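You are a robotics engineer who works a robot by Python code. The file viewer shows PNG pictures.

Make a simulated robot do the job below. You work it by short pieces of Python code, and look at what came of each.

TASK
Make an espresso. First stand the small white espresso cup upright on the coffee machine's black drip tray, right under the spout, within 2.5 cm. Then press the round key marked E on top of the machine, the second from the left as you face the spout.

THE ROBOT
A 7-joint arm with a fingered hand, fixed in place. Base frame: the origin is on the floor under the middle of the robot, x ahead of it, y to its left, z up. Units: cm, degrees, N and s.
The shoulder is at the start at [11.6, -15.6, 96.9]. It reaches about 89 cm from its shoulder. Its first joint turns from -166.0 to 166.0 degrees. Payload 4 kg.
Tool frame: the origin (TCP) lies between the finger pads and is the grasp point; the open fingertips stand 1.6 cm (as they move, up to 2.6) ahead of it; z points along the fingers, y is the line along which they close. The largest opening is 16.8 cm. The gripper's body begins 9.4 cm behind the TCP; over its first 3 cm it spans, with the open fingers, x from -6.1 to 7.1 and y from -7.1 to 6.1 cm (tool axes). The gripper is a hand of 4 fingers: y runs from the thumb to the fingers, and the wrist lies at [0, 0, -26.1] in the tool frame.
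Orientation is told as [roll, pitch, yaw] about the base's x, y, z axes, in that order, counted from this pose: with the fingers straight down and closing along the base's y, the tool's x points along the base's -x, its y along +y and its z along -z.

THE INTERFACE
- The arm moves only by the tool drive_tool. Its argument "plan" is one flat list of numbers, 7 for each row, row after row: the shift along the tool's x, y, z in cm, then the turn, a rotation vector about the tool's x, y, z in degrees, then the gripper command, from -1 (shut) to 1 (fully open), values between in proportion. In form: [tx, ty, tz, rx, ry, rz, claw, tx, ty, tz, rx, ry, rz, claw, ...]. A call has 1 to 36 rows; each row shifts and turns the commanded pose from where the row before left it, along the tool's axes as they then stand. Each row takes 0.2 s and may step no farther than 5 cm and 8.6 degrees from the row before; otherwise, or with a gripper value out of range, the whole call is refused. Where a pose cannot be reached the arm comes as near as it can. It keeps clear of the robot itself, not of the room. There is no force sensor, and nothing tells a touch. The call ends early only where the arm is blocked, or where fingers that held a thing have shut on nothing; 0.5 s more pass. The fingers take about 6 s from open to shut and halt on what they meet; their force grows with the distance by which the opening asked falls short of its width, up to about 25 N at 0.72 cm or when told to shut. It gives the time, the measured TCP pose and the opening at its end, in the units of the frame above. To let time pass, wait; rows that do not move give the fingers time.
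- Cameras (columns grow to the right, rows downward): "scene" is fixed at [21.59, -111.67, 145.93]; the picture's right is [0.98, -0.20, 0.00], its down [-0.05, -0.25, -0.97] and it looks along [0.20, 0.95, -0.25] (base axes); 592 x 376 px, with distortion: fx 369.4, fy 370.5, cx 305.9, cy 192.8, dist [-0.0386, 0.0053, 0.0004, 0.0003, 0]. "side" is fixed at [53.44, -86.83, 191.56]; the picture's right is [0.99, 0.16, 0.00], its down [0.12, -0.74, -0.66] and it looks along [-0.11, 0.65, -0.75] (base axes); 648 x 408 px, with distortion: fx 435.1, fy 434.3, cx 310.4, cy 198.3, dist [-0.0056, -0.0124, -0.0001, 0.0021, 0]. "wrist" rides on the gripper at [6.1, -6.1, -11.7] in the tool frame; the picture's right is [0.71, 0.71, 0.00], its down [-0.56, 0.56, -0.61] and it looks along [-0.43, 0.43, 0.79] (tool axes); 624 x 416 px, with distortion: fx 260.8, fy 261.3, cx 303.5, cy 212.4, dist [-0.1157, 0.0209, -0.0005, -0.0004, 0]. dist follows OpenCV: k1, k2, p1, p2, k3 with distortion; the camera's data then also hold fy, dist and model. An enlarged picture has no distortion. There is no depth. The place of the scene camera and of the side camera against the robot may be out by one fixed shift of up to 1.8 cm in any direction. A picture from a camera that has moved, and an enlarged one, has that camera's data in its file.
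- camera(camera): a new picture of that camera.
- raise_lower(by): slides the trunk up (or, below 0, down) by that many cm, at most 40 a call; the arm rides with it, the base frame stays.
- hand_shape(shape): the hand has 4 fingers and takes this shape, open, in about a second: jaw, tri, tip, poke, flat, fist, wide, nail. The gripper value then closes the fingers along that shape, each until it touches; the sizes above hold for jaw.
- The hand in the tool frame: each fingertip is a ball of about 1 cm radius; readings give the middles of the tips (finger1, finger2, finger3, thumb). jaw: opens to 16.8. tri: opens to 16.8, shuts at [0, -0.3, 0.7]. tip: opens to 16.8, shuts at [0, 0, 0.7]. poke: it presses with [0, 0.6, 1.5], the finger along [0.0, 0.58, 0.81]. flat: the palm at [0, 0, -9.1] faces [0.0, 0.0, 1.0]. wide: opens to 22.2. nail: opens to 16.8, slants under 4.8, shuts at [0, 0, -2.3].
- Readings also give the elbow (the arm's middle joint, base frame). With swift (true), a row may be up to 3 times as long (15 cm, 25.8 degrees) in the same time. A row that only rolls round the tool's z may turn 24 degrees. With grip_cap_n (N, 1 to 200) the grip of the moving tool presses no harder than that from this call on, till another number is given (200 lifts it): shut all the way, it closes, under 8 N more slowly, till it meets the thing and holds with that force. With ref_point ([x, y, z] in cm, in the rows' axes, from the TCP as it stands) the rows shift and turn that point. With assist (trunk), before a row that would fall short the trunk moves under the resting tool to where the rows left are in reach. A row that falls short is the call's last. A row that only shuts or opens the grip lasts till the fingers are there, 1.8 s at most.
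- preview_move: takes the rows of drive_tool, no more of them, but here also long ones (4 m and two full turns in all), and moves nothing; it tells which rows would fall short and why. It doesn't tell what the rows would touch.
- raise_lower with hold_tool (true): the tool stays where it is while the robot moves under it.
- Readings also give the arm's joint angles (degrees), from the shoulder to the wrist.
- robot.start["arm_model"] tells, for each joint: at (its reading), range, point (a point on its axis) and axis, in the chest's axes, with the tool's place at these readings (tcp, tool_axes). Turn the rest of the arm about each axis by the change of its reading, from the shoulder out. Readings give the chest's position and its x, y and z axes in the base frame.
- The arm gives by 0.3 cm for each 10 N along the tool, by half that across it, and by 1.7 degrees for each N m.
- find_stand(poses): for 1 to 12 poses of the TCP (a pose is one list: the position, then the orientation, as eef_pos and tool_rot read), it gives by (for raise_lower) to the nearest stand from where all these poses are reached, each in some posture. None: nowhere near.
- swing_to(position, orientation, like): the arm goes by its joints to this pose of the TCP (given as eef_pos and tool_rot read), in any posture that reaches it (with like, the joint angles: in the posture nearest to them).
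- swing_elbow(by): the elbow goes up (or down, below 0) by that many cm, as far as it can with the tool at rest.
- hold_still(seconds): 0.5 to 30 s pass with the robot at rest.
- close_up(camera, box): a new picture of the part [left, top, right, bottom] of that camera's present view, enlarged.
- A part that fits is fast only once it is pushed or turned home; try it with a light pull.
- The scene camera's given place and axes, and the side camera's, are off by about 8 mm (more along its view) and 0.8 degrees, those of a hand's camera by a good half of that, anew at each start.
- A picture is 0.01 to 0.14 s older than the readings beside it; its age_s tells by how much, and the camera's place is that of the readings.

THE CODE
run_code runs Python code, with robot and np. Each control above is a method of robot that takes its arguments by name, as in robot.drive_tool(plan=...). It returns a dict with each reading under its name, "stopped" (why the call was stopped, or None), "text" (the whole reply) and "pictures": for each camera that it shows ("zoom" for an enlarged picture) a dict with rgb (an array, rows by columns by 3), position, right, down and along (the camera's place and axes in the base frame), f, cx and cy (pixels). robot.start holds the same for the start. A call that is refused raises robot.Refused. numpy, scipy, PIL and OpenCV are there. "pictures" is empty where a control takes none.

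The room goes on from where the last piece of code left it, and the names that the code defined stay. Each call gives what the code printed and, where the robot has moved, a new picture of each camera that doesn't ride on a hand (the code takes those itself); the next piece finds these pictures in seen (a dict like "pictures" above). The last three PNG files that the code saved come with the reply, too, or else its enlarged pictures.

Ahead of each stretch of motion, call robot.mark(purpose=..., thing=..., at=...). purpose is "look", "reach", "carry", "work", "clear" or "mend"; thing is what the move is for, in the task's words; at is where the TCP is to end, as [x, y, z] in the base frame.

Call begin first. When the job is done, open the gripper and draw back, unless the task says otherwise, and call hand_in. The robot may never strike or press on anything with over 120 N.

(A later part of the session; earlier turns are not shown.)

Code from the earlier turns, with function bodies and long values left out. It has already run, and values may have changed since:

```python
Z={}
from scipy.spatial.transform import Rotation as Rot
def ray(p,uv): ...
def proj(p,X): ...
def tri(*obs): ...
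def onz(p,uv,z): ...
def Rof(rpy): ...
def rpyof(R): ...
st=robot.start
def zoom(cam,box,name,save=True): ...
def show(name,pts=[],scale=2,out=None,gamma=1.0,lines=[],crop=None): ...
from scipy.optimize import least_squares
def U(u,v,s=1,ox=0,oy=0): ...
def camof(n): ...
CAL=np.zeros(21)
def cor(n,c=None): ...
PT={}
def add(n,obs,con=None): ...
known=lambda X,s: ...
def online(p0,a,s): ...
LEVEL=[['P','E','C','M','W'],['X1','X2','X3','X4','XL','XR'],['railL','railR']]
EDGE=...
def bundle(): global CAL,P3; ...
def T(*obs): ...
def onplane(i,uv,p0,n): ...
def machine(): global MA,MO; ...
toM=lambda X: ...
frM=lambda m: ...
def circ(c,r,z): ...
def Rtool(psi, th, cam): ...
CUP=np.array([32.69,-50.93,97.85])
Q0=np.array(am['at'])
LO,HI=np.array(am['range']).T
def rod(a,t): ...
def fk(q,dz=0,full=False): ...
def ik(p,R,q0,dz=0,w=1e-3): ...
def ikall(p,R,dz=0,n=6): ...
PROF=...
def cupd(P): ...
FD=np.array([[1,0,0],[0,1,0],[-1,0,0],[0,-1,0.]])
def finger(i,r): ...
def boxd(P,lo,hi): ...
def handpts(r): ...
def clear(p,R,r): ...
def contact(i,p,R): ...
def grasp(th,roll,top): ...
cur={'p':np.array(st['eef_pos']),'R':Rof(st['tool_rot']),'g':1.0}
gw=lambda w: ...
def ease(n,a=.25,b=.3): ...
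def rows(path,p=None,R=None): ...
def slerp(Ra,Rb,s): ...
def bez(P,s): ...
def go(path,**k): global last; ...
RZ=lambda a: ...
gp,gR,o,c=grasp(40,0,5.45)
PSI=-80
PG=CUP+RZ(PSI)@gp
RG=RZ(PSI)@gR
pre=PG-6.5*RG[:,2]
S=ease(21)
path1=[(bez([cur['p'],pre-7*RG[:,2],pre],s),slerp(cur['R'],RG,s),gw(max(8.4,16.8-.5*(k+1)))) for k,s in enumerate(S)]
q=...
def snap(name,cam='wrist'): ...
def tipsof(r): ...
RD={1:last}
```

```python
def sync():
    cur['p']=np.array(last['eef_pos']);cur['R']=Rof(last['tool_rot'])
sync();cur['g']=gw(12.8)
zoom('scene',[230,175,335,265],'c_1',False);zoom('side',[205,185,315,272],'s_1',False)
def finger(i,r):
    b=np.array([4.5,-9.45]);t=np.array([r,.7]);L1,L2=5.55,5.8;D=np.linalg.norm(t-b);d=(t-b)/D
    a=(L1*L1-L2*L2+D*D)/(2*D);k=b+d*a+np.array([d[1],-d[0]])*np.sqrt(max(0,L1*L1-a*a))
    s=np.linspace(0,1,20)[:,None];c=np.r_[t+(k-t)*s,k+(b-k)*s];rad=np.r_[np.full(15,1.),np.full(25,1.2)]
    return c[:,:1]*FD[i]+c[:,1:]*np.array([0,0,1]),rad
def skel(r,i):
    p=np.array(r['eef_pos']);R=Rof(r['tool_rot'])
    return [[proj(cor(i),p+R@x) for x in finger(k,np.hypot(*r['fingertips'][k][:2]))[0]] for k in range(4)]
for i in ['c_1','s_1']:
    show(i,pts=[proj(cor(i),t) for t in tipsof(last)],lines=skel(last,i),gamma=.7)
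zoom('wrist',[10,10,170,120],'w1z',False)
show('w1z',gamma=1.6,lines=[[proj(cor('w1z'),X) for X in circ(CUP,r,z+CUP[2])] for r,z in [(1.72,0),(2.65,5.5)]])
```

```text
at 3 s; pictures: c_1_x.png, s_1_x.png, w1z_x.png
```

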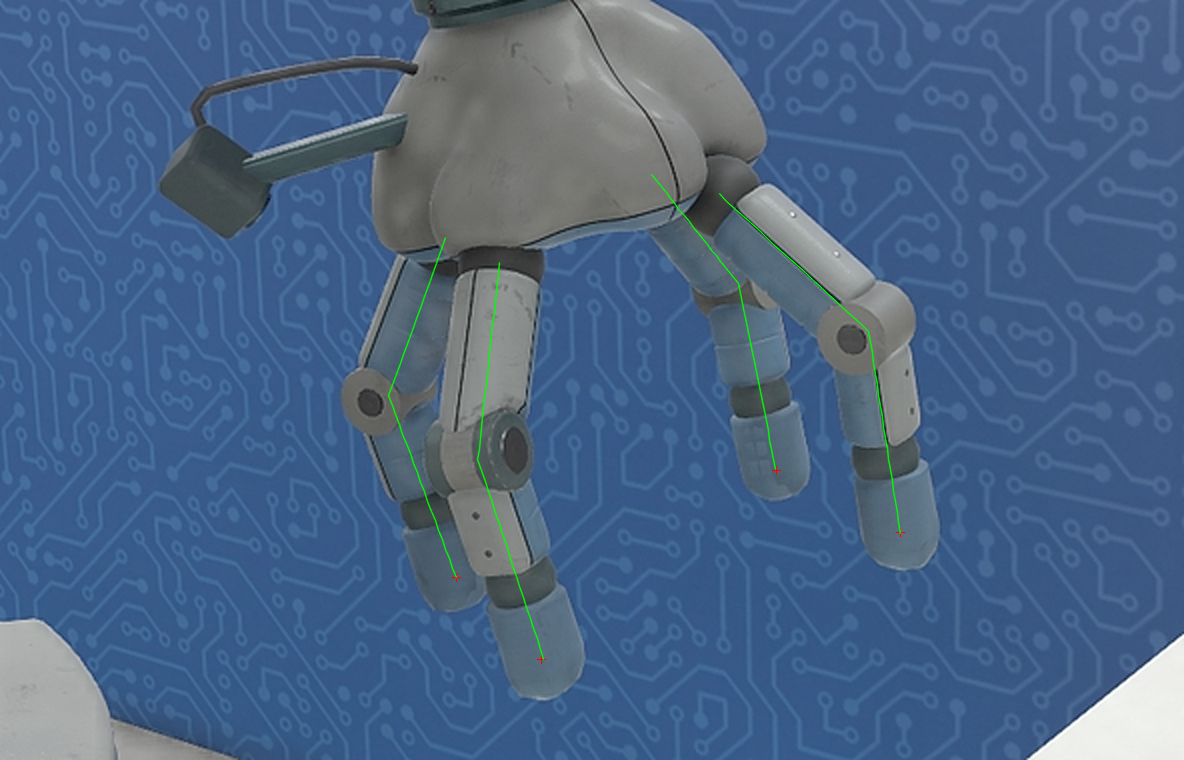

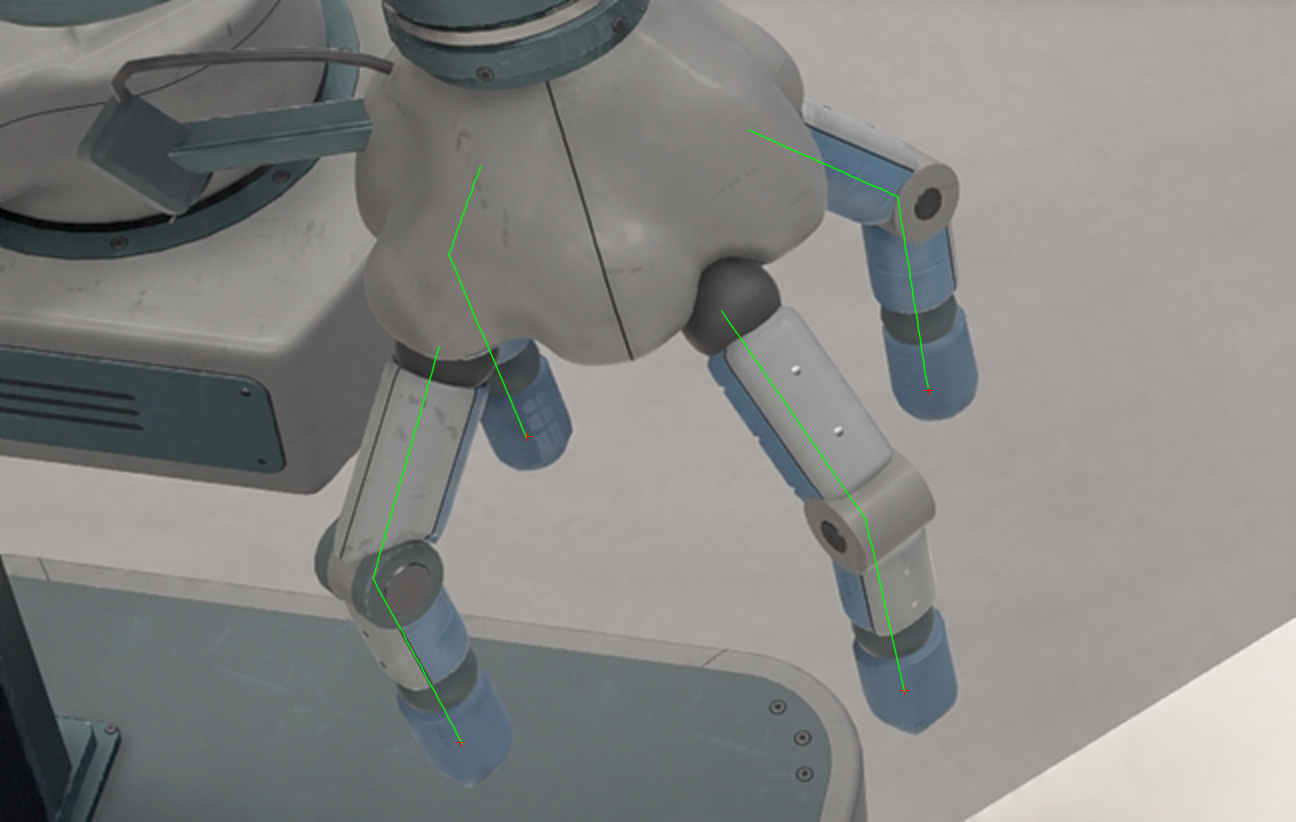

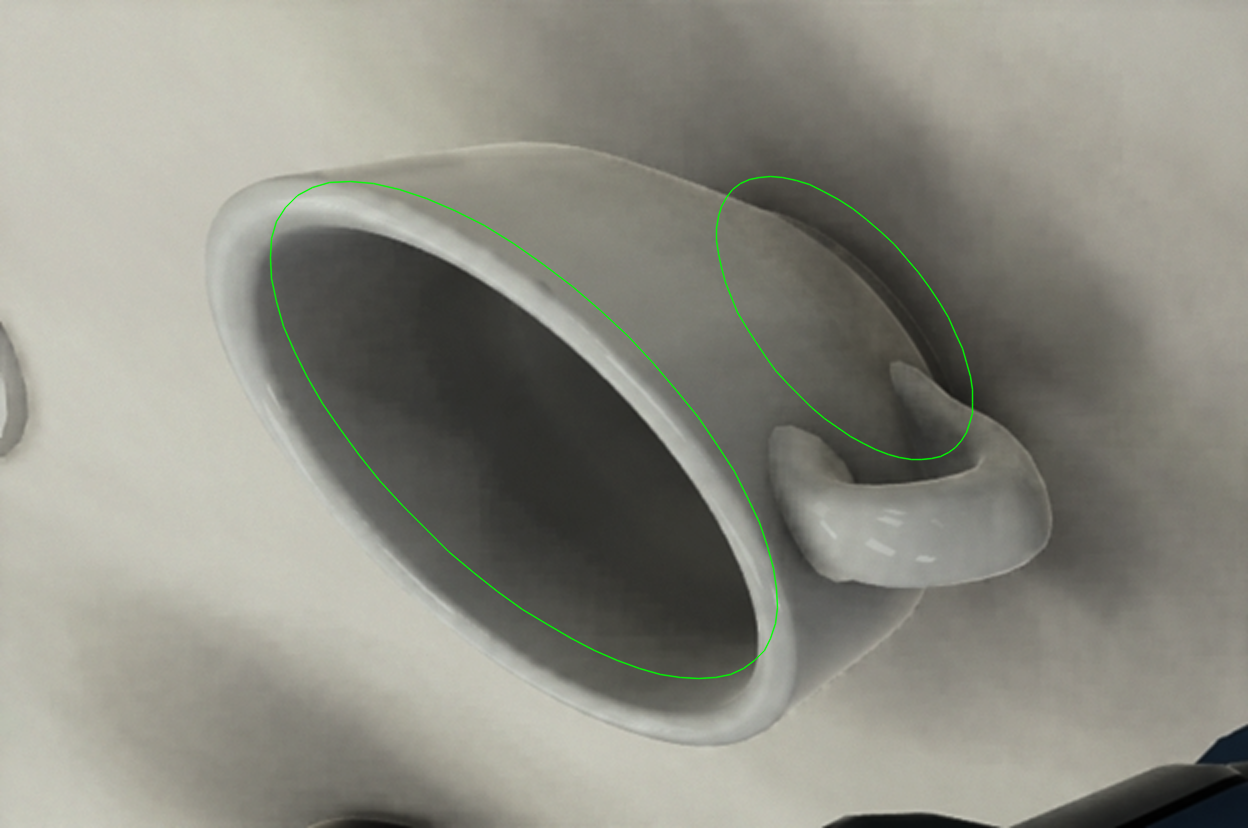

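```python
from scipy.optimize import fsolve
def grasp(th,roll,top):
    R=Rtool(0,th,180+roll)
    def f(c):
        o=np.array([contact(i,c-.7*R[:,2],R) for i in range(4)]);return [o[0,0]-o[2,0],o[1,0]-o[3,0],o[:,1].max()-top]
    c=least_squares(f,[.5,0.01,3.3],jac='3-point').x
    p=c-.7*R[:,2];return p,R,np.array([contact(i,p,R) for i in range(4)]),c
for th in [32,36,40]:
    for roll in [0,-4,-8]:
        p,R,o,c=grasp(th,roll,5.25)
        print(th,roll,c,'r',o[:,0],'z',o[:,1],'n',o[:,3])
        for psi in [27]:
            for l in [0,.5]:
                a=clear(frM([2.2,l,0])+RZ(psi)@p,RZ(psi)@R,4.2);b=clear(frM([2.2,l,0])+RZ(psi)@p,RZ(psi)@R,4.6)
                print('    ',psi,l,[(k,a[k],b[k]) for k in ['spout','dial','panel','tray']])
HL=np.array([(3,4.55),(3.6,4.75),(4.3,4.7),(4.85,4.2),(4.9,3.5),(4.5,2.9),(3.8,2.45),(2.9,2.1)])
HL=np.concatenate([np.linspace(a,b,4) for a,b in zip(HL,HL[1:])])
def handd(p,R,r,az):
    H=np.c_[HL[:,0]*np.cos(np.radians(az)),HL[:,0]*np.sin(np.radians(az)),HL[:,1]];P,rad=handpts(r);W=p+P@R.T
    return (np.linalg.norm(W[:,None]-H,axis=2).min(1)-rad-.52).min()
p,R,o,c=grasp(37,-3,5.25)
for az in [75,80,85,90,95,100,160,170,180]:
    print(az,[round(min(handd(p-s*R[:,2],R,r,az) for s in np.arange(0,6,.5)),2) for r in (4.2,5)])
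H=CUP+np.c_[HL[:,0]*np.cos(np.radians(91)),HL[:,0]*np.sin(np.radians(91)),HL[:,1]]
for i in ['s_cup','w1z']: show(i,lines=[[proj(cor(i),X) for X in H]],scale=1)
```

```text
32 0 [ 0.25 -0.    3.67] r [4.21 4.21 4.21 4.21] z [2.09 5.25 5.25 2.09] n [-14.93  -3.16  -3.16 -14.93]
     27 0 [('spout', 0.2, 0.2), ('dial', 1.14, 1.14), ('panel', -0.04, -0.32), ('tray', 1.1, 0.95)]
     27 0.5 [('spout', 0.48, 0.51), ('dial', 1.14, 1.14), ('panel', -0.04, -0.32), ('tray', 1.1, 0.95)]
32 -4 [ 0.27 -0.01  3.56] r [4.23 4.16 4.23 4.16] z [1.87 5.01 5.25 2.11] n [-22.35  -3.16  -3.16 -14.93]
     27 0 [('spout', 0.38, 0.38), ('dial', 0.96, 0.96), ('panel', 0.09, -0.17), ('tray', 0.88, 0.72)]
     27 0.5 [('spout', 0.14, 0.18), ('dial', 0.96, 0.96), ('panel', 0.09, -0.17), ('tray', 0.88, 0.72)]
32 -8 [ 0.3  -0.03  3.46] r [4.23 4.11 4.23 4.11] z [1.67 4.77 5.25 2.15] n [-24.85  -3.16  -3.16 -14.93]
     27 0 [('spout', 0.2, 0.23), ('dial', 0.78, 0.78), ('panel', 0.24, -0.01), ('tray', 0.68, 0.51)]
     27 0.5 [('spout', -0.2, -0.17), ('dial', 0.8, 0.8), ('panel', 0.24, -0.01), ('tray', 0.68, 0.51)]
36 0 [0.35 0.   3.5 ] r [4.22 4.22 4.22 4.22] z [1.74 5.25 5.25 1.74] n [-24.85  -3.16  -3.16 -24.85]
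     27 0 [('spout', 0.43, 0.45), ('dial', 1.92, 1.92), ('panel', 0.04, -0.24), ('tray', 0.75, 0.58)]
     27 0.5 [('spout', 0.66, 0.72), ('dial', 1.92, 1.92), ('panel', 0.04, -0.24), ('tray', 0.75, 0.58)]
36 -4 [ 0.39 -0.02  3.38] r [4.22 4.16 4.22 4.16] z [1.5  4.98 5.25 1.77] n [-24.85  -3.16  -3.16 -24.85]
     27 0 [('spout', 0.7, 0.72), ('dial', 1.74, 1.74), ('panel', 0.17, -0.1), ('tray', 0.51, 0.34)]
     27 0.5 [('spout', 0.32, 0.37), ('dial', 1.75, 1.75), ('panel', 0.17, -0.1), ('tray', 0.51, 0.34)]
36 -8 [ 0.42 -0.03  3.26] r [4.23 4.1  4.23 4.1 ] z [1.28 4.71 5.25 1.82] n [-24.85  -3.16   4.89 -24.85]
     27 0 [('spout', 0.37, 0.41), ('dial', 1.56, 1.56), ('panel', 0.33, 0.08), ('tray', 0.29, 0.11)]
     27 0.5 [('spout', -0.03, 0.01), ('dial', 1.6, 1.6), ('panel', 0.33, 0.08), ('tray', 0.29, 0.11)]
40 0 [0.49 0.   3.33] r [4.21 4.21 4.21 4.21] z [1.42 5.25 5.25 1.42] n [-24.85  -3.16  -3.16 -24.85]
     27 0 [('spout', 0.61, 0.65), ('dial', 2.68, 2.68), ('panel', 0.11, -0.18), ('tray', 0.43, 0.24)]
     27 0.5 [('spout', 0.82, 0.9), ('dial', 2.7, 2.7), ('panel', 0.11, -0.18), ('tray', 0.43, 0.24)]
40 -4 [ 0.53 -0.02  3.2 ] r [4.23 4.13 4.23 4.13] z [1.15 4.94 5.25 1.46] n [-24.85  -3.16   4.35 -24.85]
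     27 0 [('spout', 0.86, 0.92), ('dial', 2.5, 2.5), ('panel', 0.24, -0.03), ('tray', 0.16, -0.03)]
     27 0.5 [('spout', 0.47, 0.53), ('dial', 2.53, 2.53), ('panel', 0.24, -0.03), ('tray', 0.16, -0.03)]
40 -8 [ 0.58 -0.03  3.07] r [4.24 4.06 4.24 4.06] z [0.89 4.64 5.25 1.5 ] n [-24.85  -3.16   4.57 -24.85]
     27 0 [('spout', 0.5, 0.56), ('dial', 2.34, 2.34), ('panel', 0.41, 0.15), ('tray', -0.08, -0.29)]
     27 0.5 [('spout', 0.1, 0.15), ('dial', 2.39, 2.39), ('panel', 0.41, 0.15), ('tray', -0.08, -0.29)]
75 [np.float64(0.1), np.float64(0.52)]
80 [np.float64(0.34), np.float64(0.8)]
85 [np.float64(0.6), np.float64(1.07)]
90 [np.float64(0.65), np.float64(1.25)]
95 [np.float64(0.41), np.float64(1.01)]
100 [np.float64(0.17), np.float64(0.76)]
160 [np.float64(-0.32), np.float64(0.15)]
170 [np.float64(0.49), np.float64(0.97)]
180 [np.float64(1.28), np.float64(1.81)]
at 3 s; pictures: s_cup_x.png, w1z_x.png
```

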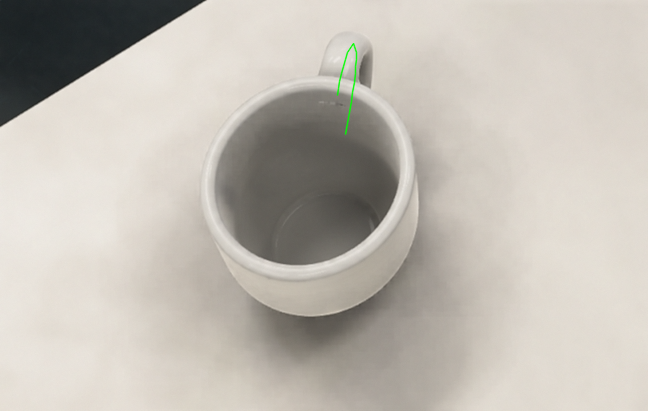

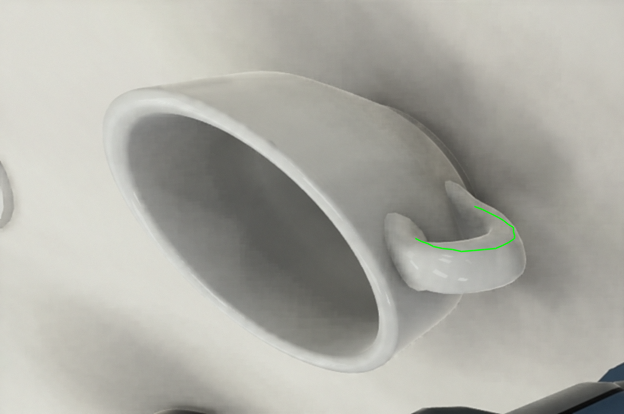

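```python
gp,gR,o,c=grasp(38,-3,5.35);print(c,o)
PSI=3.5
PG=CUP+RZ(PSI)@gp;RG=RZ(PSI)@gR
pre=PG-8*RG[:,2]
qn=np.array(last['joint angles']);print(fk(qn)[0],last['eef_pos'],pre,rpyof(RG))
def ikfix(p,R,j1,q0,dz=0):
    def f(x):
        a,b=fk(np.r_[j1,x],dz);return np.r_[a-p,30*Rot.from_matrix(b@R.T).as_rotvec()]
    s=least_squares(f,np.clip(q0[1:],LO[1:]+.1,HI[1:]-.1),bounds=(LO[1:],HI[1:]));return np.r_[j1,s.x],np.linalg.norm(s.fun)
for j1 in [60,70,80,90,100,110,120]:
    q,e=ikfix(pre,RG,j1,np.array([100,-25,20,90,-59,45,-75.]))
    m=[];tr=[]
    for s in np.linspace(0,1,11):
        p,R=fk(qn+(q-qn)*s);P,rad=handpts(7.4);W=p+P@R.T;m.append([(W[:,2]-rad).min(),(cupd(W-CUP)[0]-rad).min()]);tr.append(p)
    print(q.round(0),round(e,2),np.min(m,0),tr[3],tr[5],tr[8],'grasp',ikfix(PG,RG,j1,q)[0].round(0))
S=ease(14)
path1=[(bez([cur['p'],pre-3*RG[:,2]+[0,3,0],pre],s),slerp(cur['R'],RG,s),gw(max(8.4,12.8-.5*(k+1)))) for k,s in enumerate(S)]
print(robot.preview_move(plan=rows(path1+[(PG,RG,0)]))['text'])
```

```text
[ 0.42 -0.01  3.41] [[  4.25   1.47   0.   -24.85]
 [  4.19   5.13   0.    -3.16]
 [  4.25   5.35   0.    -3.16]
 [  4.19   1.68   0.   -24.85]]
[ 34.41 -30.6  110.43] [34.42, -30.6, 110.36] [ 27.77 -51.25 108.11] [ 27.6  -27.23 -45.31]
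[ 60.  44.  20.  83. -84.  53. -75.] 3.11 [101.16   1.07] [ 32.97 -41.73 107.81] [ 31.93 -46.56 106.69] [ 30.21 -50.18 106.06] grasp [ 60.  37.  24.  87. -74.  51. -82.]
[ 70.  31.  19.  83. -84.  53. -72.] 2.11 [101.79   1.36] [ 32.67 -40.74 108.  ] [ 31.47 -45.4  106.99] [ 29.71 -49.56 106.52] grasp [ 70.  23.  21.  92. -69.  49. -83.]
[ 80.  17.  19.  82. -84.  52. -68.] 1.2 [102.39   1.63] [ 32.58 -39.77 108.17] [ 31.3  -44.28 107.28] [ 29.44 -48.96 106.97] grasp [ 80.   8.  19.  94. -65.  47. -83.]
[ 90.   3.  21.  78. -84.  52. -63.] 0.45 [102.88   1.82] [ 32.68 -38.86 108.32] [ 31.4  -43.25 107.53] [ 29.39 -48.42 107.33] grasp [ 90.  -7.  19.  93. -62.  46. -81.]
[100. -12.  24.  72. -84.  52. -58.] 0.0 [103.18   1.7 ] [ 32.93 -38.04 108.44] [ 31.7  -42.33 107.7 ] [ 29.53 -47.94 107.56] grasp [100. -21.  22.  90. -59.  45. -78.]
[110. -26.  28.  66. -83.  52. -54.] 0.0 [103.18   1.59] [ 33.21 -37.3  108.5 ] [ 32.07 -41.48 107.79] [ 29.79 -47.44 107.62] grasp [110. -35.  25.  84. -58.  45. -75.]
[120. -40.  34.  56. -84.  52. -47.] 0.22 [103.04   1.46] [ 33.59 -36.82 108.57] [ 32.54 -40.94 107.86] [ 30.09 -47.1  107.62] grasp [120. -48.  31.  75. -59.  46. -70.]
15 rows; max step 8.0 2.53
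would fall short: row 3, 4, 5, 6, 7, 8, 9, 10, 11, 12, 13, 14, 15 (row 3: the arm would meet the robot's body; short by 2.8 cm and 2.0 degrees; another posture of the arm reaches the last pose; with assist the robot looks for a place from which the rows are in reach)
fingertips at the last pose, as now bent (base frame): [[28.8, -46.3, 98.1], [36.8, -45.3, 104.4], [37.9, -55.5, 104.8], [29.8, -56.6, 98.4]]
at 3 s; pictures: scene, side
```

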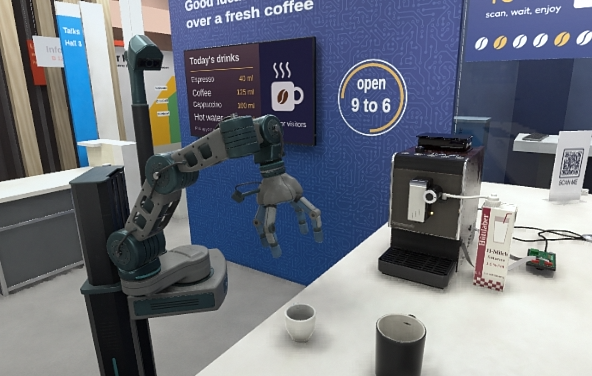

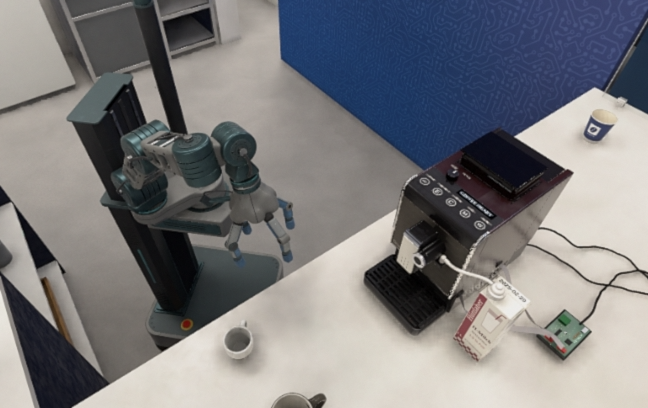

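```python
for j1 in [80,90,100,110]:
    q,e=ikfix(pre,RG,j1,np.array([100,-25,20,90,-59,45,-75.]),5.5)
    m=[];tr=[]
    for s in np.linspace(0,1,21):
        p,R=fk(qn+(q-qn)*s,5.5);P,rad=handpts(7.4);W=p+P@R.T;m.append([(W[:,2]-rad).min(),(cupd(W-CUP)[0]-rad).min(),handd(p-CUP,R,7.4,91.5)]);tr.append(p)
    print(q.round(0),round(e,2),np.min(m,0),tr[6],tr[10],tr[16],'grasp',ikfix(PG,RG,j1,q,5.5)[0].round(0))
```

```text
[ 80.  17.  20.  92. -73.  51. -83.] 0.0 [103.18   3.2    6.19] [ 32.48 -39.49 112.26] [ 31.23 -43.97 110.49] [ 29.35 -48.93 108.76] grasp [ 80.   7.  21. 103. -55.  41. -96.]
[ 90.   2.  19.  92. -69.  49. -82.] 0.0 [103.18   2.97   5.78] [ 32.59 -38.28 112.39] [ 31.42 -42.55 110.68] [ 29.51 -48.08 108.92] grasp [ 90.  -8.  22. 102. -53.  39. -93.]
[100. -13.  20.  90. -66.  48. -79.] 0.0 [103.18   2.72   5.35] [ 32.81 -37.21 112.48] [ 31.75 -41.31 110.81] [ 29.76 -47.34 109.02] grasp [100. -22.  24.  98. -51.  38. -90.]
[110. -27.  23.  86. -65.  47. -76.] 0.0 [103.18   2.51   4.96] [ 33.08 -36.36 112.52] [ 32.12 -40.33 110.88] [ 30.03 -46.74 109.07] grasp [110. -36.  27.  93. -50.  38. -86.]
at 3 s; pictures: none, as the robot has not moved
```

```python
robot.mark(purpose='reach',thing='small white espresso cup',at=[float(x) for x in PG])
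last=robot.raise_lower(by=5.5);print(last['text'])
q,e=ikfix(pre,RG,95,np.array([100,-25,20,90,-59,45,-75.]),5.5)
fl=lambda v:[float(x) for x in v]
last=robot.swing_to(position=fl(pre),orientation=fl(rpyof(RG)),like=fl(q));print(last['text'])
cur['p'],cur['R']=pre,RG
print('err',np.array(last['eef_pos'])-cur['p'],Rot.from_matrix(Rof(last['tool_rot'])@cur['R'].T).as_rotvec(degrees=True))
RD[2]=last
snap('w2');zoom('scene',[225,255,350,350],'c_2',False);zoom('side',[160,285,290,385],'s_2',False)
for i in ['w2','c_2','s_2']:
    show(i,pts=[proj(cor(i),t) for t in tipsof(last)],lines=[[proj(cor(i),X) for X in circ(CUP,r,z+CUP[2])] for r,z in [(1.72,0),(2.65,5.5)]])
```

```text
clock: 3.7
eef_pos: [34.43, -30.57, 115.88]
tool_rot: [0.3, -14.7, -36.2]
gripper_width: 12.82
shape: jaw
fingertips: [[7.32, 0.03, 0.69], [0.0, 7.26, 0.75], [-7.35, -0.01, 0.67], [0.02, -7.36, 0.6]]
joint angles: [131.7, -97.3, 27.8, 47.6, -78.8, 90.2, -9.4]
elbow: [7.81, -21.19, 131.98]
trunk travel left (down, up): [-58.8, 0.2]
chest position: [0.04, -0.07, 110.4]
chest axes: [[1.0, 0.0, 0.0], [0.0, 1.0, 0.0001], [0.0, -0.0001, 1.0]]
clock: 6.8
eef_pos: [27.76, -51.2, 108.12]
tool_rot: [27.4, -27.3, -45.0]
gripper_width: 12.82
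shape: jaw
fingertips: [[7.32, 0.03, 0.69], [0.0, 7.26, 0.75], [-7.35, -0.01, 0.67], [0.02, -7.36, 0.6]]
joint angles: [94.2, -4.3, 19.1, 92.1, -67.6, 48.4, -81.2]
elbow: [4.79, -28.44, 133.95]
trunk travel left (down, up): [-58.8, 0.2]
chest position: [0.03, -0.07, 110.38]
chest axes: [[1.0, 0.0, 0.0001], [0.0, 1.0, 0.0], [-0.0001, 0.0, 1.0]]
err [-0.01  0.05  0.01] [-0.18  0.07  0.22]
at 7 s; pictures: scene, side, w2_x.png, c_2_x.png, s_2_x.png
```

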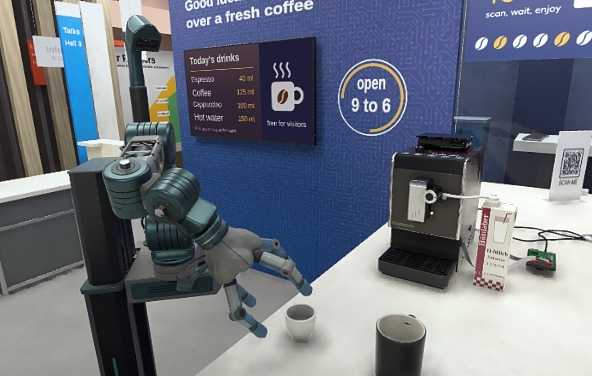

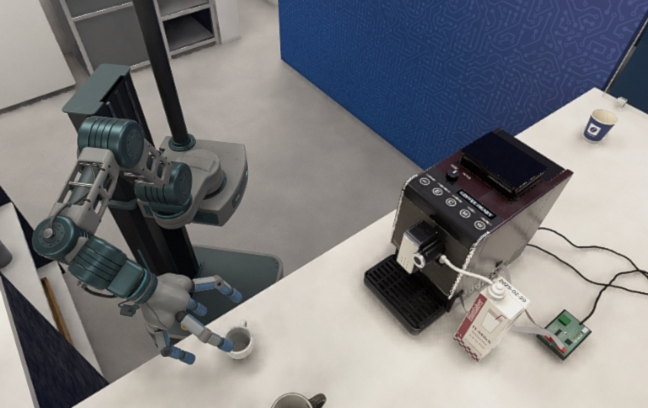

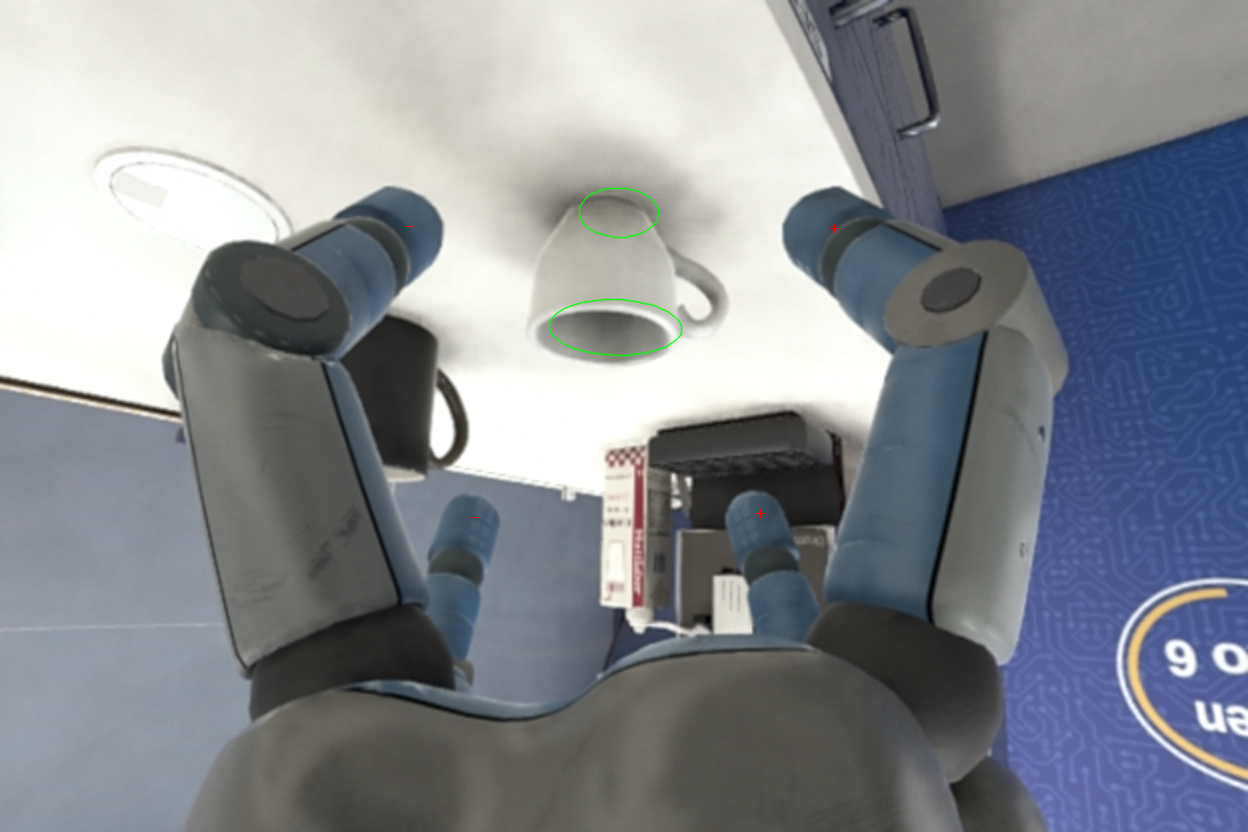

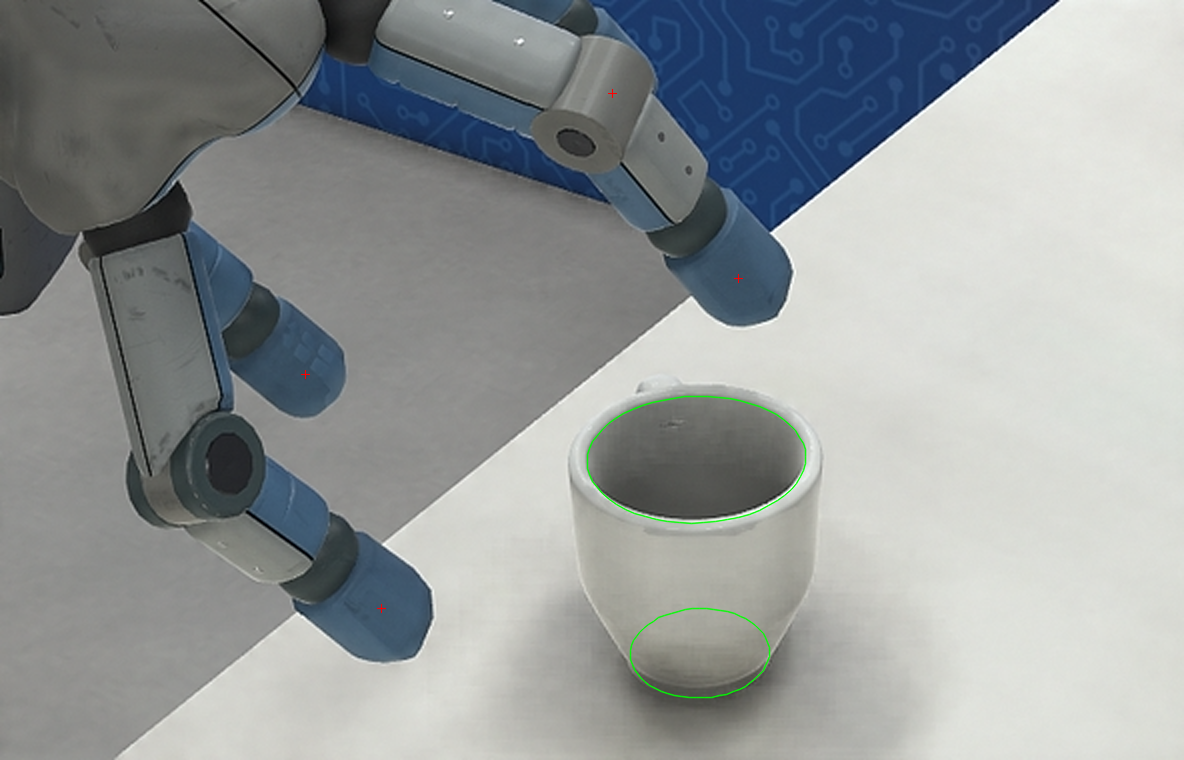

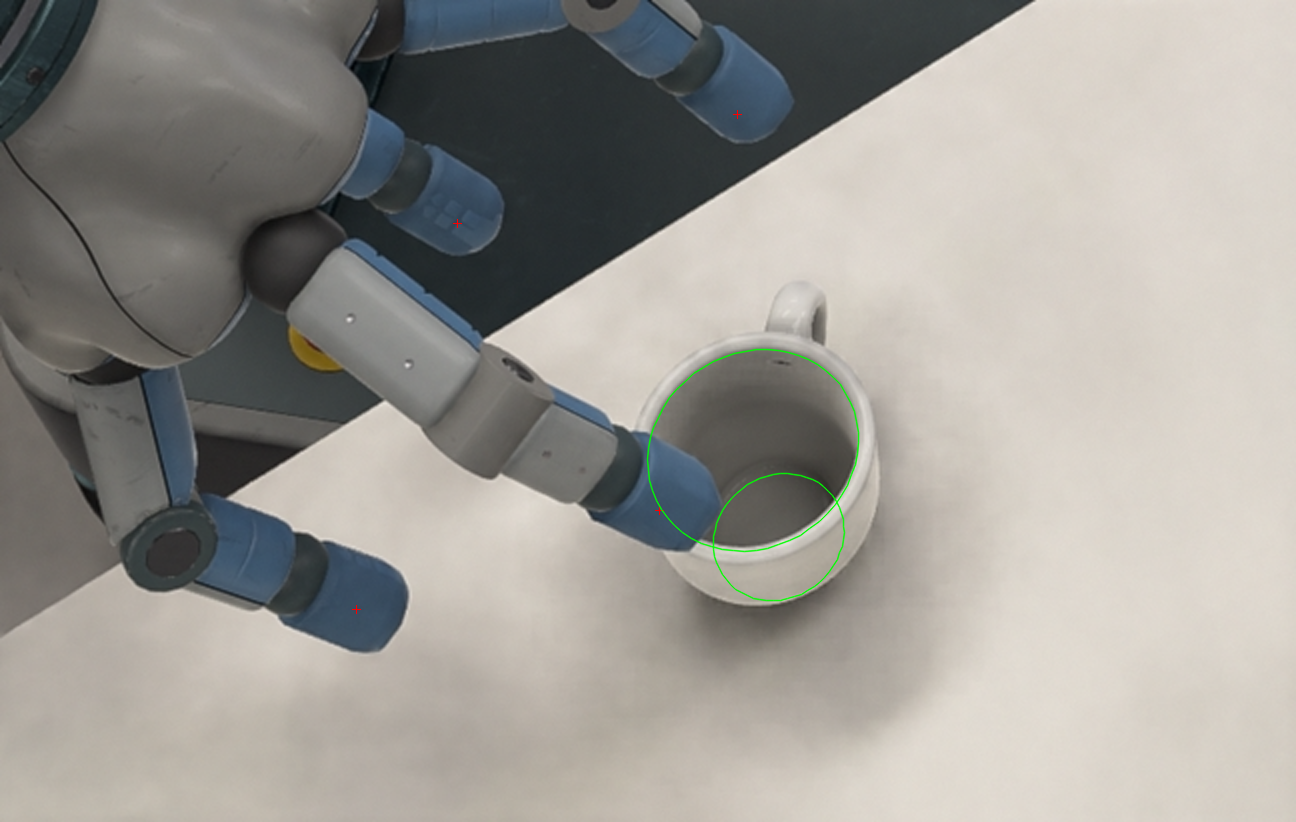

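```python
zoom('wrist',[300,200,430,322],'w2m',False);show('w2m',gamma=.55,scale=3,crop=[100,0,530,416],pts=[proj(cor('w2m'),P3[n]) for n in ['X1','X2','X3','X4','XL','XR','railL','railR','B','l1b','l2b','l3b','l1t','l2t','l3t']])
zoom('wrist',[245,85,375,190],'w2z',False);show('w2z',gamma=1.6,lines=[[proj(cor('w2z'),X) for X in circ(CUP,r,z+CUP[2])] for r,z in [(1.72,0),(2.65,5.5)]])
for k,r in [('w0',st),('w1',RD[1]),('w2',RD[2]),('w2z',RD[2])]:
    R=Rof(r['tool_rot']);print(R.T@(Z[k]['position']-r['eef_pos']),(R.T@Z[k]['along']).round(4).tolist())
```

```text
[  6.25  -6.24 -11.68] [-0.4319, 0.4341, 0.7906]
[  5.96  -6.13 -11.77] [-0.433, 0.4365, 0.7886]
[  6.02  -6.29 -11.7 ] [-0.4363, 0.4335, 0.7885]
[  6.02  -6.29 -11.7 ] [-0.4363, 0.4335, 0.7885]
at 7 s; pictures: w2m_x.png, w2z_x.png
```

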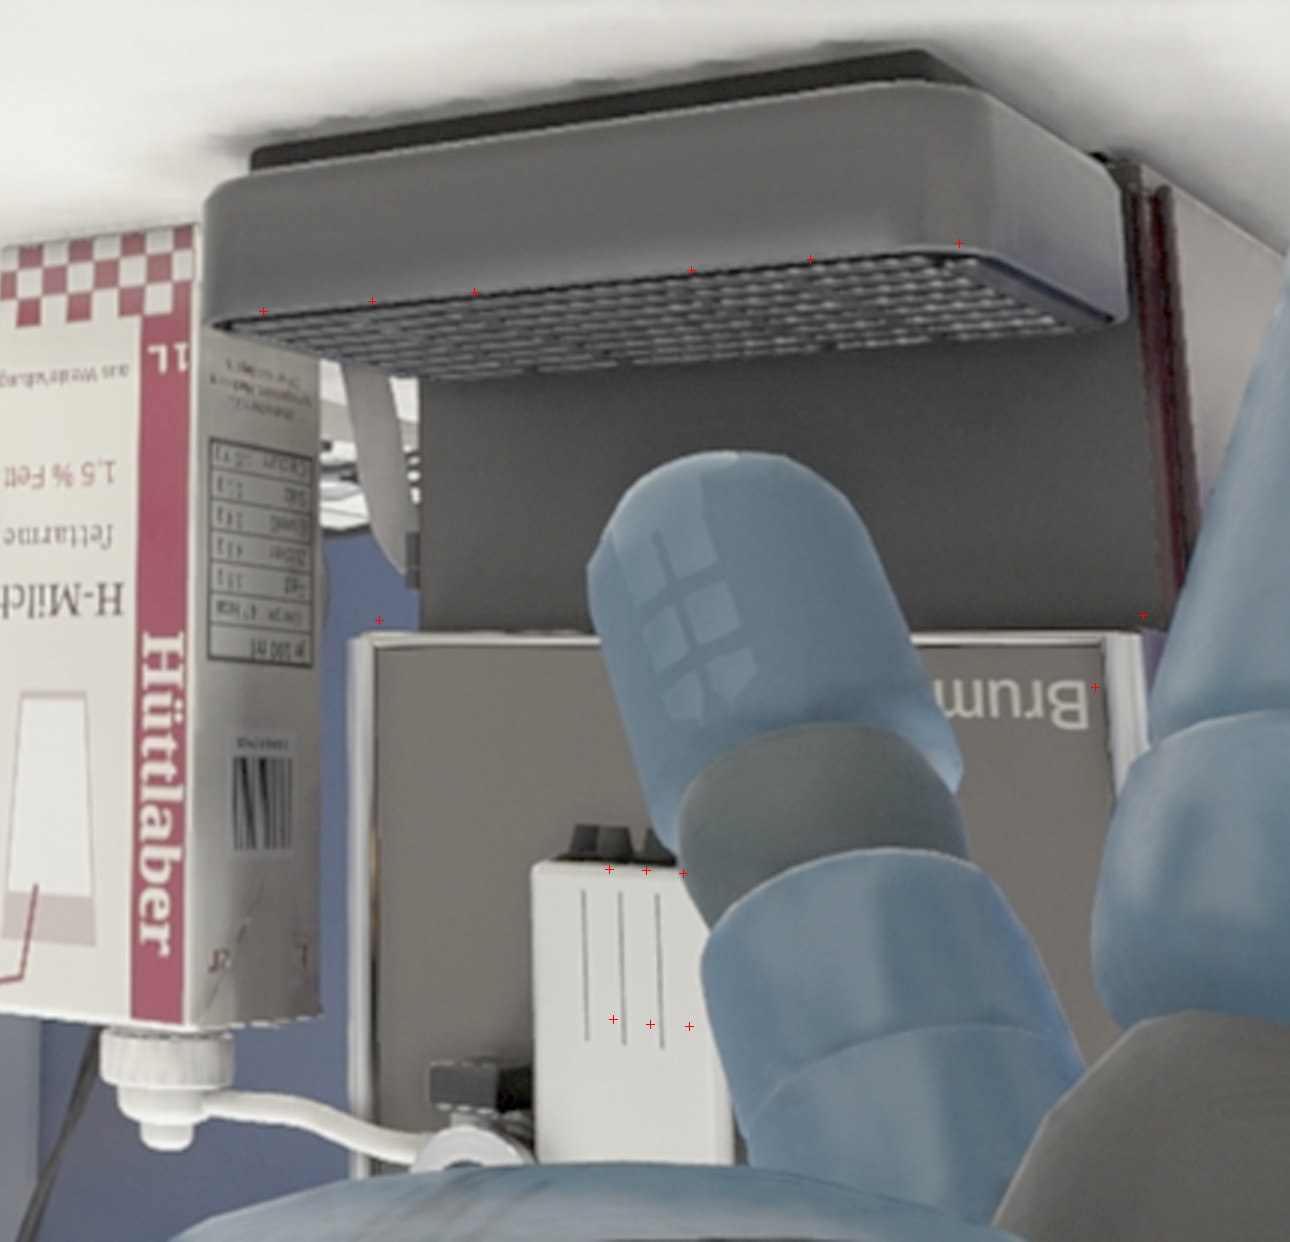

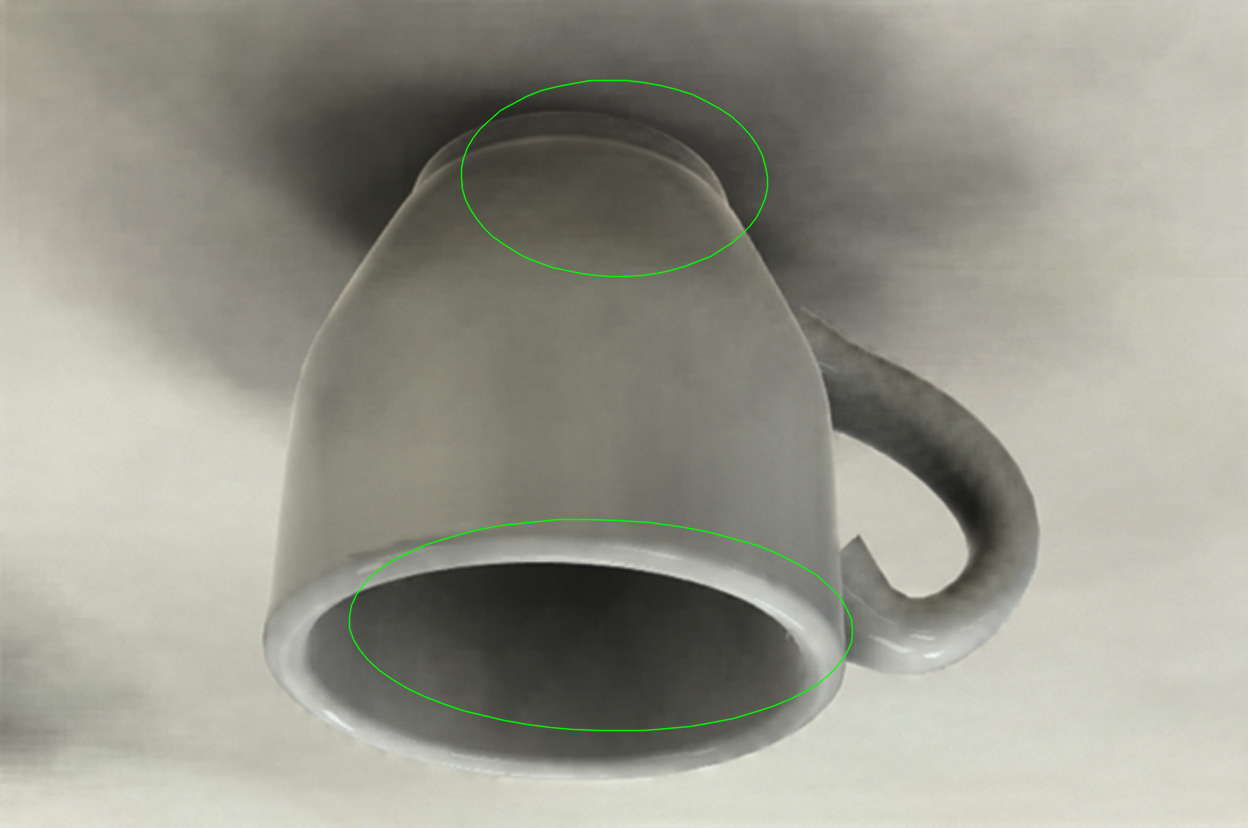

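```python
RD[0]=st
WA=np.array([[.7071,.7071,0],[-.559,.559,-.612],[-.433,.433,.7905]]).T;u_,_,v_=np.linalg.svd(WA);WA=u_@v_
WP=np.array([6.1,-6.1,-11.7])
PE={}
def pose(k,pe=None):
    e=(PE if pe is None else pe).get(k,np.zeros(6));r=RD[k]
    return np.array(r['eef_pos'])+e[:3],Rot.from_rotvec(e[3:],degrees=True).as_matrix()@Rof(r['tool_rot'])
import re
def cor(n,c=None,pe=None):
    c=CAL if c is None else c
    p=dict(Z[n]);k=camof(n);q=c[6*k:6*k+6]
    if k==2:
        e,R=pose(int(re.match(r'w(\d+)',n)[1]),pe);A=R@WA;o=e+R@WP
    else:
        A=np.array([p['right'],p['down'],p['along']]).T;o=p['position']+c[18:21]
    p['position']=o+A@q[:3]
    p['right'],p['down'],p['along']=(A@Rot.from_rotvec(q[3:],degrees=True).as_matrix()).T
    return p
TIP=[]  # (pose, tool point, img, uv, sigma)
for i in range(4):
    for im,uv,s in PT.pop('tip%d'%i)[0]: TIP.append((0,FD[i]*9.3+[0,0,.7],im,uv,s*(1.5 if im[0]=='w' else 1.2)))
t2=lambda i:FD[i]*7.34+[0,0,.7]
for k,im,L in [(1,'c_1',[(451,576),(774,464),(900,532),(541,658)]),(1,'s_1',[(531,431),(934,378),(910,686),(464,736)]),(2,'c_2',[(303,372),None,(742,275),(381,608)]),(2,'s_2',[(460,212),(746,98),(670,502),(360,604)]),(2,'w2',[(825,230),(753,519),(471,521),(400,229)])]:
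    for i,uv in enumerate(L):
        if uv:TIP.append((k,t2(i),im,U(*uv,2),2.5))
um=lambda u,v:U(u,v,3,100,0)
for n,uv in [('l3b',(583,890)),('l2b',(620,892)),('l1b',(657,894)),('l3t',(587,1041)),('l2t',(624,1045)),('l1t',(662,1048)),('B',(1072,705)),('railL',(1122,634)),('railR',(360,638)),('XL',(930,260))]:
    PT[n][0].append(('w2m',um(*uv),1 if n[0] in 'lB' else 2))
add('nozM',[('c_spout',U(581,617,2),1),('w2m',um(614,827),1)])
add('nozR',[('c_spout',U(633,616,2),1),('w2m',um(586,825),1)])
add('nozL',[('c_spout',U(535,608,2),1),('w2m',um(660,829),1.5)])
# cup: inner rim edge points (radius fitted, 5.5 cm above foot) and foot edge points
RIM=[('w2z',U(*q,2),2) for q in [(307,655),(340,605),(420,573),(540,562),(670,576),(770,618),(805,670),(700,752),(560,763),(400,735)]]+[('w1z',U(*q,2),2) for q in [(254,290),(330,226),(450,263),(600,368),(720,525),(758,640),(680,717),(500,637),(340,475)]]+[('c_cup',U(*q,2),2) for q in [(374,245),(440,320),(565,349),(690,320),(753,238),(690,160),(565,133),(440,160)]]+[('s_cup',U(*q,2),2) for q in [(430,380),(480,488),(595,529),(730,478),(800,340),(750,217),(640,179),(500,238)]]
FOOT=[('w2z',U(*q,2),2) for q in [(432,158),(490,121),(560,110),(640,122),(705,160)]]+[('c_cup',U(*q,2),2) for q in [(460,618),(510,648),(565,657),(630,645),(678,615)]]
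CP=np.r_[CUP[:2],103.35,2.63,1.72]
def bundle():
    global CAL,P3,PE,CP,CUP,TZ
    names=list(PT);ks=sorted(RD)
    X0=np.array([tri(*[(cor(i),uv) for i,uv,s in PT[n][0]])[0] for n in names])
    imgs={i for n in names for i,_,_ in PT[n][0]}|{i for i,_ in EDGE}|{t[2] for t in TIP}|{t[0] for t in RIM}
    n0=29+6*len(ks)
    def res(v,verbose=False):
        c=v[:21];e=v[21:24];cp=v[24:29];pe=dict(zip(ks,v[29:n0].reshape(-1,6)));X=dict(zip(names,v[n0:].reshape(-1,3)));C={i:cor(i,c,pe) for i in imgs}
        r=[c/np.array([.6,.6,1,.6,.6,.6]*2+[.4,.4,.6,.5,.5,.5]+[1,1,1])]+[x/np.array([.06]*3+[.2]*3) for x in pe.values()]
        for n in names:
            q=[(proj(C[i],X[n])-uv)/s for i,uv,s in PT[n][0]]
            if PT[n][1]:q.append(PT[n][1](X[n]))
            if verbose and np.abs(np.concatenate(q)).max()>1.5:print(n,X[n],np.concatenate(q))
            r+=q
        PO={k:pose(k,pe) for k in ks}
        q=np.concatenate([(proj(C[i],PO[k][0]+PO[k][1]@x)-uv)/s for k,x,i,uv,s in TIP]);r.append(q)
        if verbose:print('tips',q.round(1))
        for L,z,rad in [(RIM,cp[2],cp[3]),(FOOT,e[2],cp[4])]:
            q=np.array([(np.linalg.norm(onz(C[i],uv,z)[:2]-cp[:2])-rad)/.07 for i,uv,s in L]);r.append(q)
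            if verbose:print('cup',q.round(1))
        for L in LEVEL:
            z=np.array([X[n][2] for n in L]);r.append((z-z.mean())/.03)
        a=np.array([np.cos(e[0]),np.sin(e[0]),0]);p0=np.array([40,e[1],e[2]]);q=[]
        for i,uv in EDGE:
            o,d=ray(C[i],uv);m=np.cross(a,d);q.append((p0-o)@m/np.linalg.norm(m)/.15)
        for uv in [U(506,0,3),U(538,385,3)]:
            o,d=ray(C['c0'],uv);m=np.cross([0,0,1],d);q.append((X['ban']-o)@m/np.linalg.norm(m)/1.0)
        r.append(np.array(q))
        if verbose:print('edge',np.degrees(e[0]),e[1:],np.array(q))
        return np.concatenate(r)
    s=least_squares(res,np.r_[CAL,np.pi/4,-30,97.85,CP,np.concatenate([PE.get(k,np.zeros(6)) for k in ks]),X0.ravel()],loss='soft_l1',f_scale=2,max_nfev=25,x_scale='jac')
    v=s.x;CAL=v[:21];CP=v[24:29];TZ=v[23];PE=dict(zip(ks,v[29:n0].reshape(-1,6)));P3=dict(zip(names,v[n0:].reshape(-1,3)));res(v,True);print(CAL,PE,CP)
    CUP=np.r_[CP[:2],TZ];machine();print('MO',MO,np.degrees(np.arctan2(MA[1,0],MA[0,0])))
bundle()
for n in ['nozL','nozM','nozR','l2b','dial','B','railL','railR','E']:print(n,P3[n],toM(P3[n]))
print('handle',T(('s_cup',(352,40)),('w2z',U(985,650,2)))[0]-CUP)
```

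```text
tips [-0.1 -0.2 -1.1  0.2  0.4  0.1  0.3  0.1 -0.4 -0.  -0.3  0.1 -0.2 -0.2
 -0.  -0.2 -0.1  0.1  1.6 -0.1  0.4 -1.   0.7  0.1  0.3  0.6 -0.3 -0.
  0.7 -0.2 -0.6  0.2 -0.4  0.8 -0.6 -0.3  0.9 -0.3  0.1  0.4 -1.1  0.8
  0.6  0.1 -0.   0.8 -0.9  1.  -1.  -0.   0.9 -0.5 -0.   0.9  0.2  0.2
 -0.2 -0.1  0.7  1. ]
cup [-0.  -0.   0.  -0.3  0.  -0.1 -0.1  1.  -0.1 -0.2  0.7  0.4 -0.1  0.4
 -0.8 -0.3  1.1  0.  -1.5  0.6 -0.7  0.3  0.5  0.3 -0.8 -0.7  0.2  0.4
  0.1 -0.4 -0.4  0.1  0.8  0.2 -1. ]
cup [ 0.4  0.3 -0.  -0.2 -0.2  0.3 -0.1 -0.1 -0.4  0. ]
edge 45.23459451025518 [-30.22  97.97] [ 0.66 -1.31  0.19  0.36  0.61  1.14 -0.35 -0.28 -0.24  0.15  0.09 -0.49
 -0.14 -0.11  0.13 -0.76]
[ 0.08  0.24 -0.42 -0.81  0.06  0.65 -0.08 -0.02  0.84  0.3   0.3  -0.03
 -0.2  -0.27 -0.52 -0.41  0.1   0.07 -0.2  -0.08 -1.27] {0: array([-0.02, -0.09,  0.03,  0.09,  0.01,  0.05]), 1: array([ 0.  ,  0.01,  0.03, -0.03, -0.01,  0.04]), 2: array([ 0.01,  0.06, -0.02,  0.07,  0.07, -0.02])} [ 32.7  -51.1  103.54   2.63   1.77]
MO [ 63.89 -36.13 102.33] 45.120976465457765
nozL [ 65.2  -33.73 112.92] [ 2.63  0.76 10.59]
nozM [ 65.87 -34.46 112.92] [ 2.58 -0.23 10.59]
nozR [ 66.94 -34.69 112.93] [ 3.18 -1.15 10.6 ]
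l2b [ 64.5  -34.85 114.14] [ 1.35  0.47 11.8 ]
dial [ 66.21 -37.49 120.41] [ 0.67 -2.6  18.08]
B [ 63.05 -25.9  110.23] [6.66 7.82 7.89]
railL [ 62.32 -25.18 108.83] [6.65 8.84 6.5 ]
railR [ 74.78 -37.65 108.83] [ 6.61 -8.78  6.5 ]
E [ 68.53 -26.6  128.47] [10.03  3.44 26.14]
handle [0.01 4.64 4.88]
at 7 s; pictures: none, as the robot has not moved
```

```python
PSI=2.5
PG=CUP+RZ(PSI)@gp+[0,0,.05];RG=RZ(PSI)@gR
S=ease(13,.3,.55);Wd=np.interp(np.arange(1,14),[0,9,13],[12.8,8.0,7.6])
path2=[(cur['p']+(PG-cur['p'])*s,slerp(cur['R'],RG,min(1,s*1.5)),gw(w)) for s,w in zip(S,Wd)]
for (p,R,g),w in zip(path2,Wd):
    P,rad=handpts(w/2+1);W=p+P@R.T;print(round(w,1),(W[:,2]-rad-TZ).min().round(2),(cupd(W-CUP)[0]-rad).min().round(2),handd(p-CUP,R,w/2+1,90).round(2))
pv=robot.preview_move(plan=rows(path2))['text'];print(pv)
def look(k,cb,sb,cup):
    RD[k]=last
    snap('w%d'%k);zoom('scene',cb,'c_%d'%k,False);zoom('side',sb,'s_%d'%k,False)
    for i in ['w%d'%k,'c_%d'%k,'s_%d'%k]:
        show(i,pts=[proj(cor(i),t) for t in tipsof(last)],lines=[[proj(cor(i),X) for X in circ(cup,r,z+cup[2])] for r,z in [(1.77,0),(2.63,5.57)]])
if 'every row' in pv:
    go(path2);look(3,[250,280,350,350],[185,305,290,380],CUP)
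```

```text
12.3 5.19 5.65 6.31
11.7 4.92 5.14 5.77
11.2 4.47 4.5 5.04
10.7 3.92 3.84 4.23
10.1 3.36 3.22 3.44
9.6 2.8 2.53 2.71
9.1 2.25 1.79 2.07
8.5 1.74 1.14 1.56
8.0 1.29 0.64 1.23
7.9 0.84 0.53 1.22
7.8 0.51 0.51 1.29
7.7 0.31 0.52 1.22
7.6 0.26 0.5 1.15
13 rows; max step 0.87 0.17
every row is in reach
fingertips at the last pose, as now bent (base frame): [[28.7, -46.4, 98.1], [36.8, -45.5, 104.4], [37.6, -55.8, 104.8], [29.4, -56.8, 98.5]]
13 rows; max step 0.87 0.17
clock: 9.9
eef_pos: [32.74, -51.05, 101.94]
tool_rot: [27.6, -27.1, -46.1]
gripper_width: 7.58
shape: jaw
fingertips: [[4.8, -0.01, 0.71], [0.0, 4.83, 0.64], [-4.79, -0.07, 0.69], [-0.05, -4.8, 0.67]]
joint angles: [89.3, -6.5, 21.3, 101.8, -52.5, 39.4, -92.7]
elbow: [7.81, -29.33, 133.18]
joints allow a turn about the tool's z of: [270.0, -80.0]
trunk travel left (down, up): [-58.8, 0.2]
chest position: [0.04, -0.08, 110.38]
chest axes: [[1.0, 0.0, 0.0], [0.0, 1.0, 0.0002], [0.0, -0.0002, 1.0]]
err [ 0.04  0.07 -0.04] [0.09 0.09 0.21]
at 10 s; pictures: scene, side, w3_x.png, c_3_x.png, s_3_x.png
```

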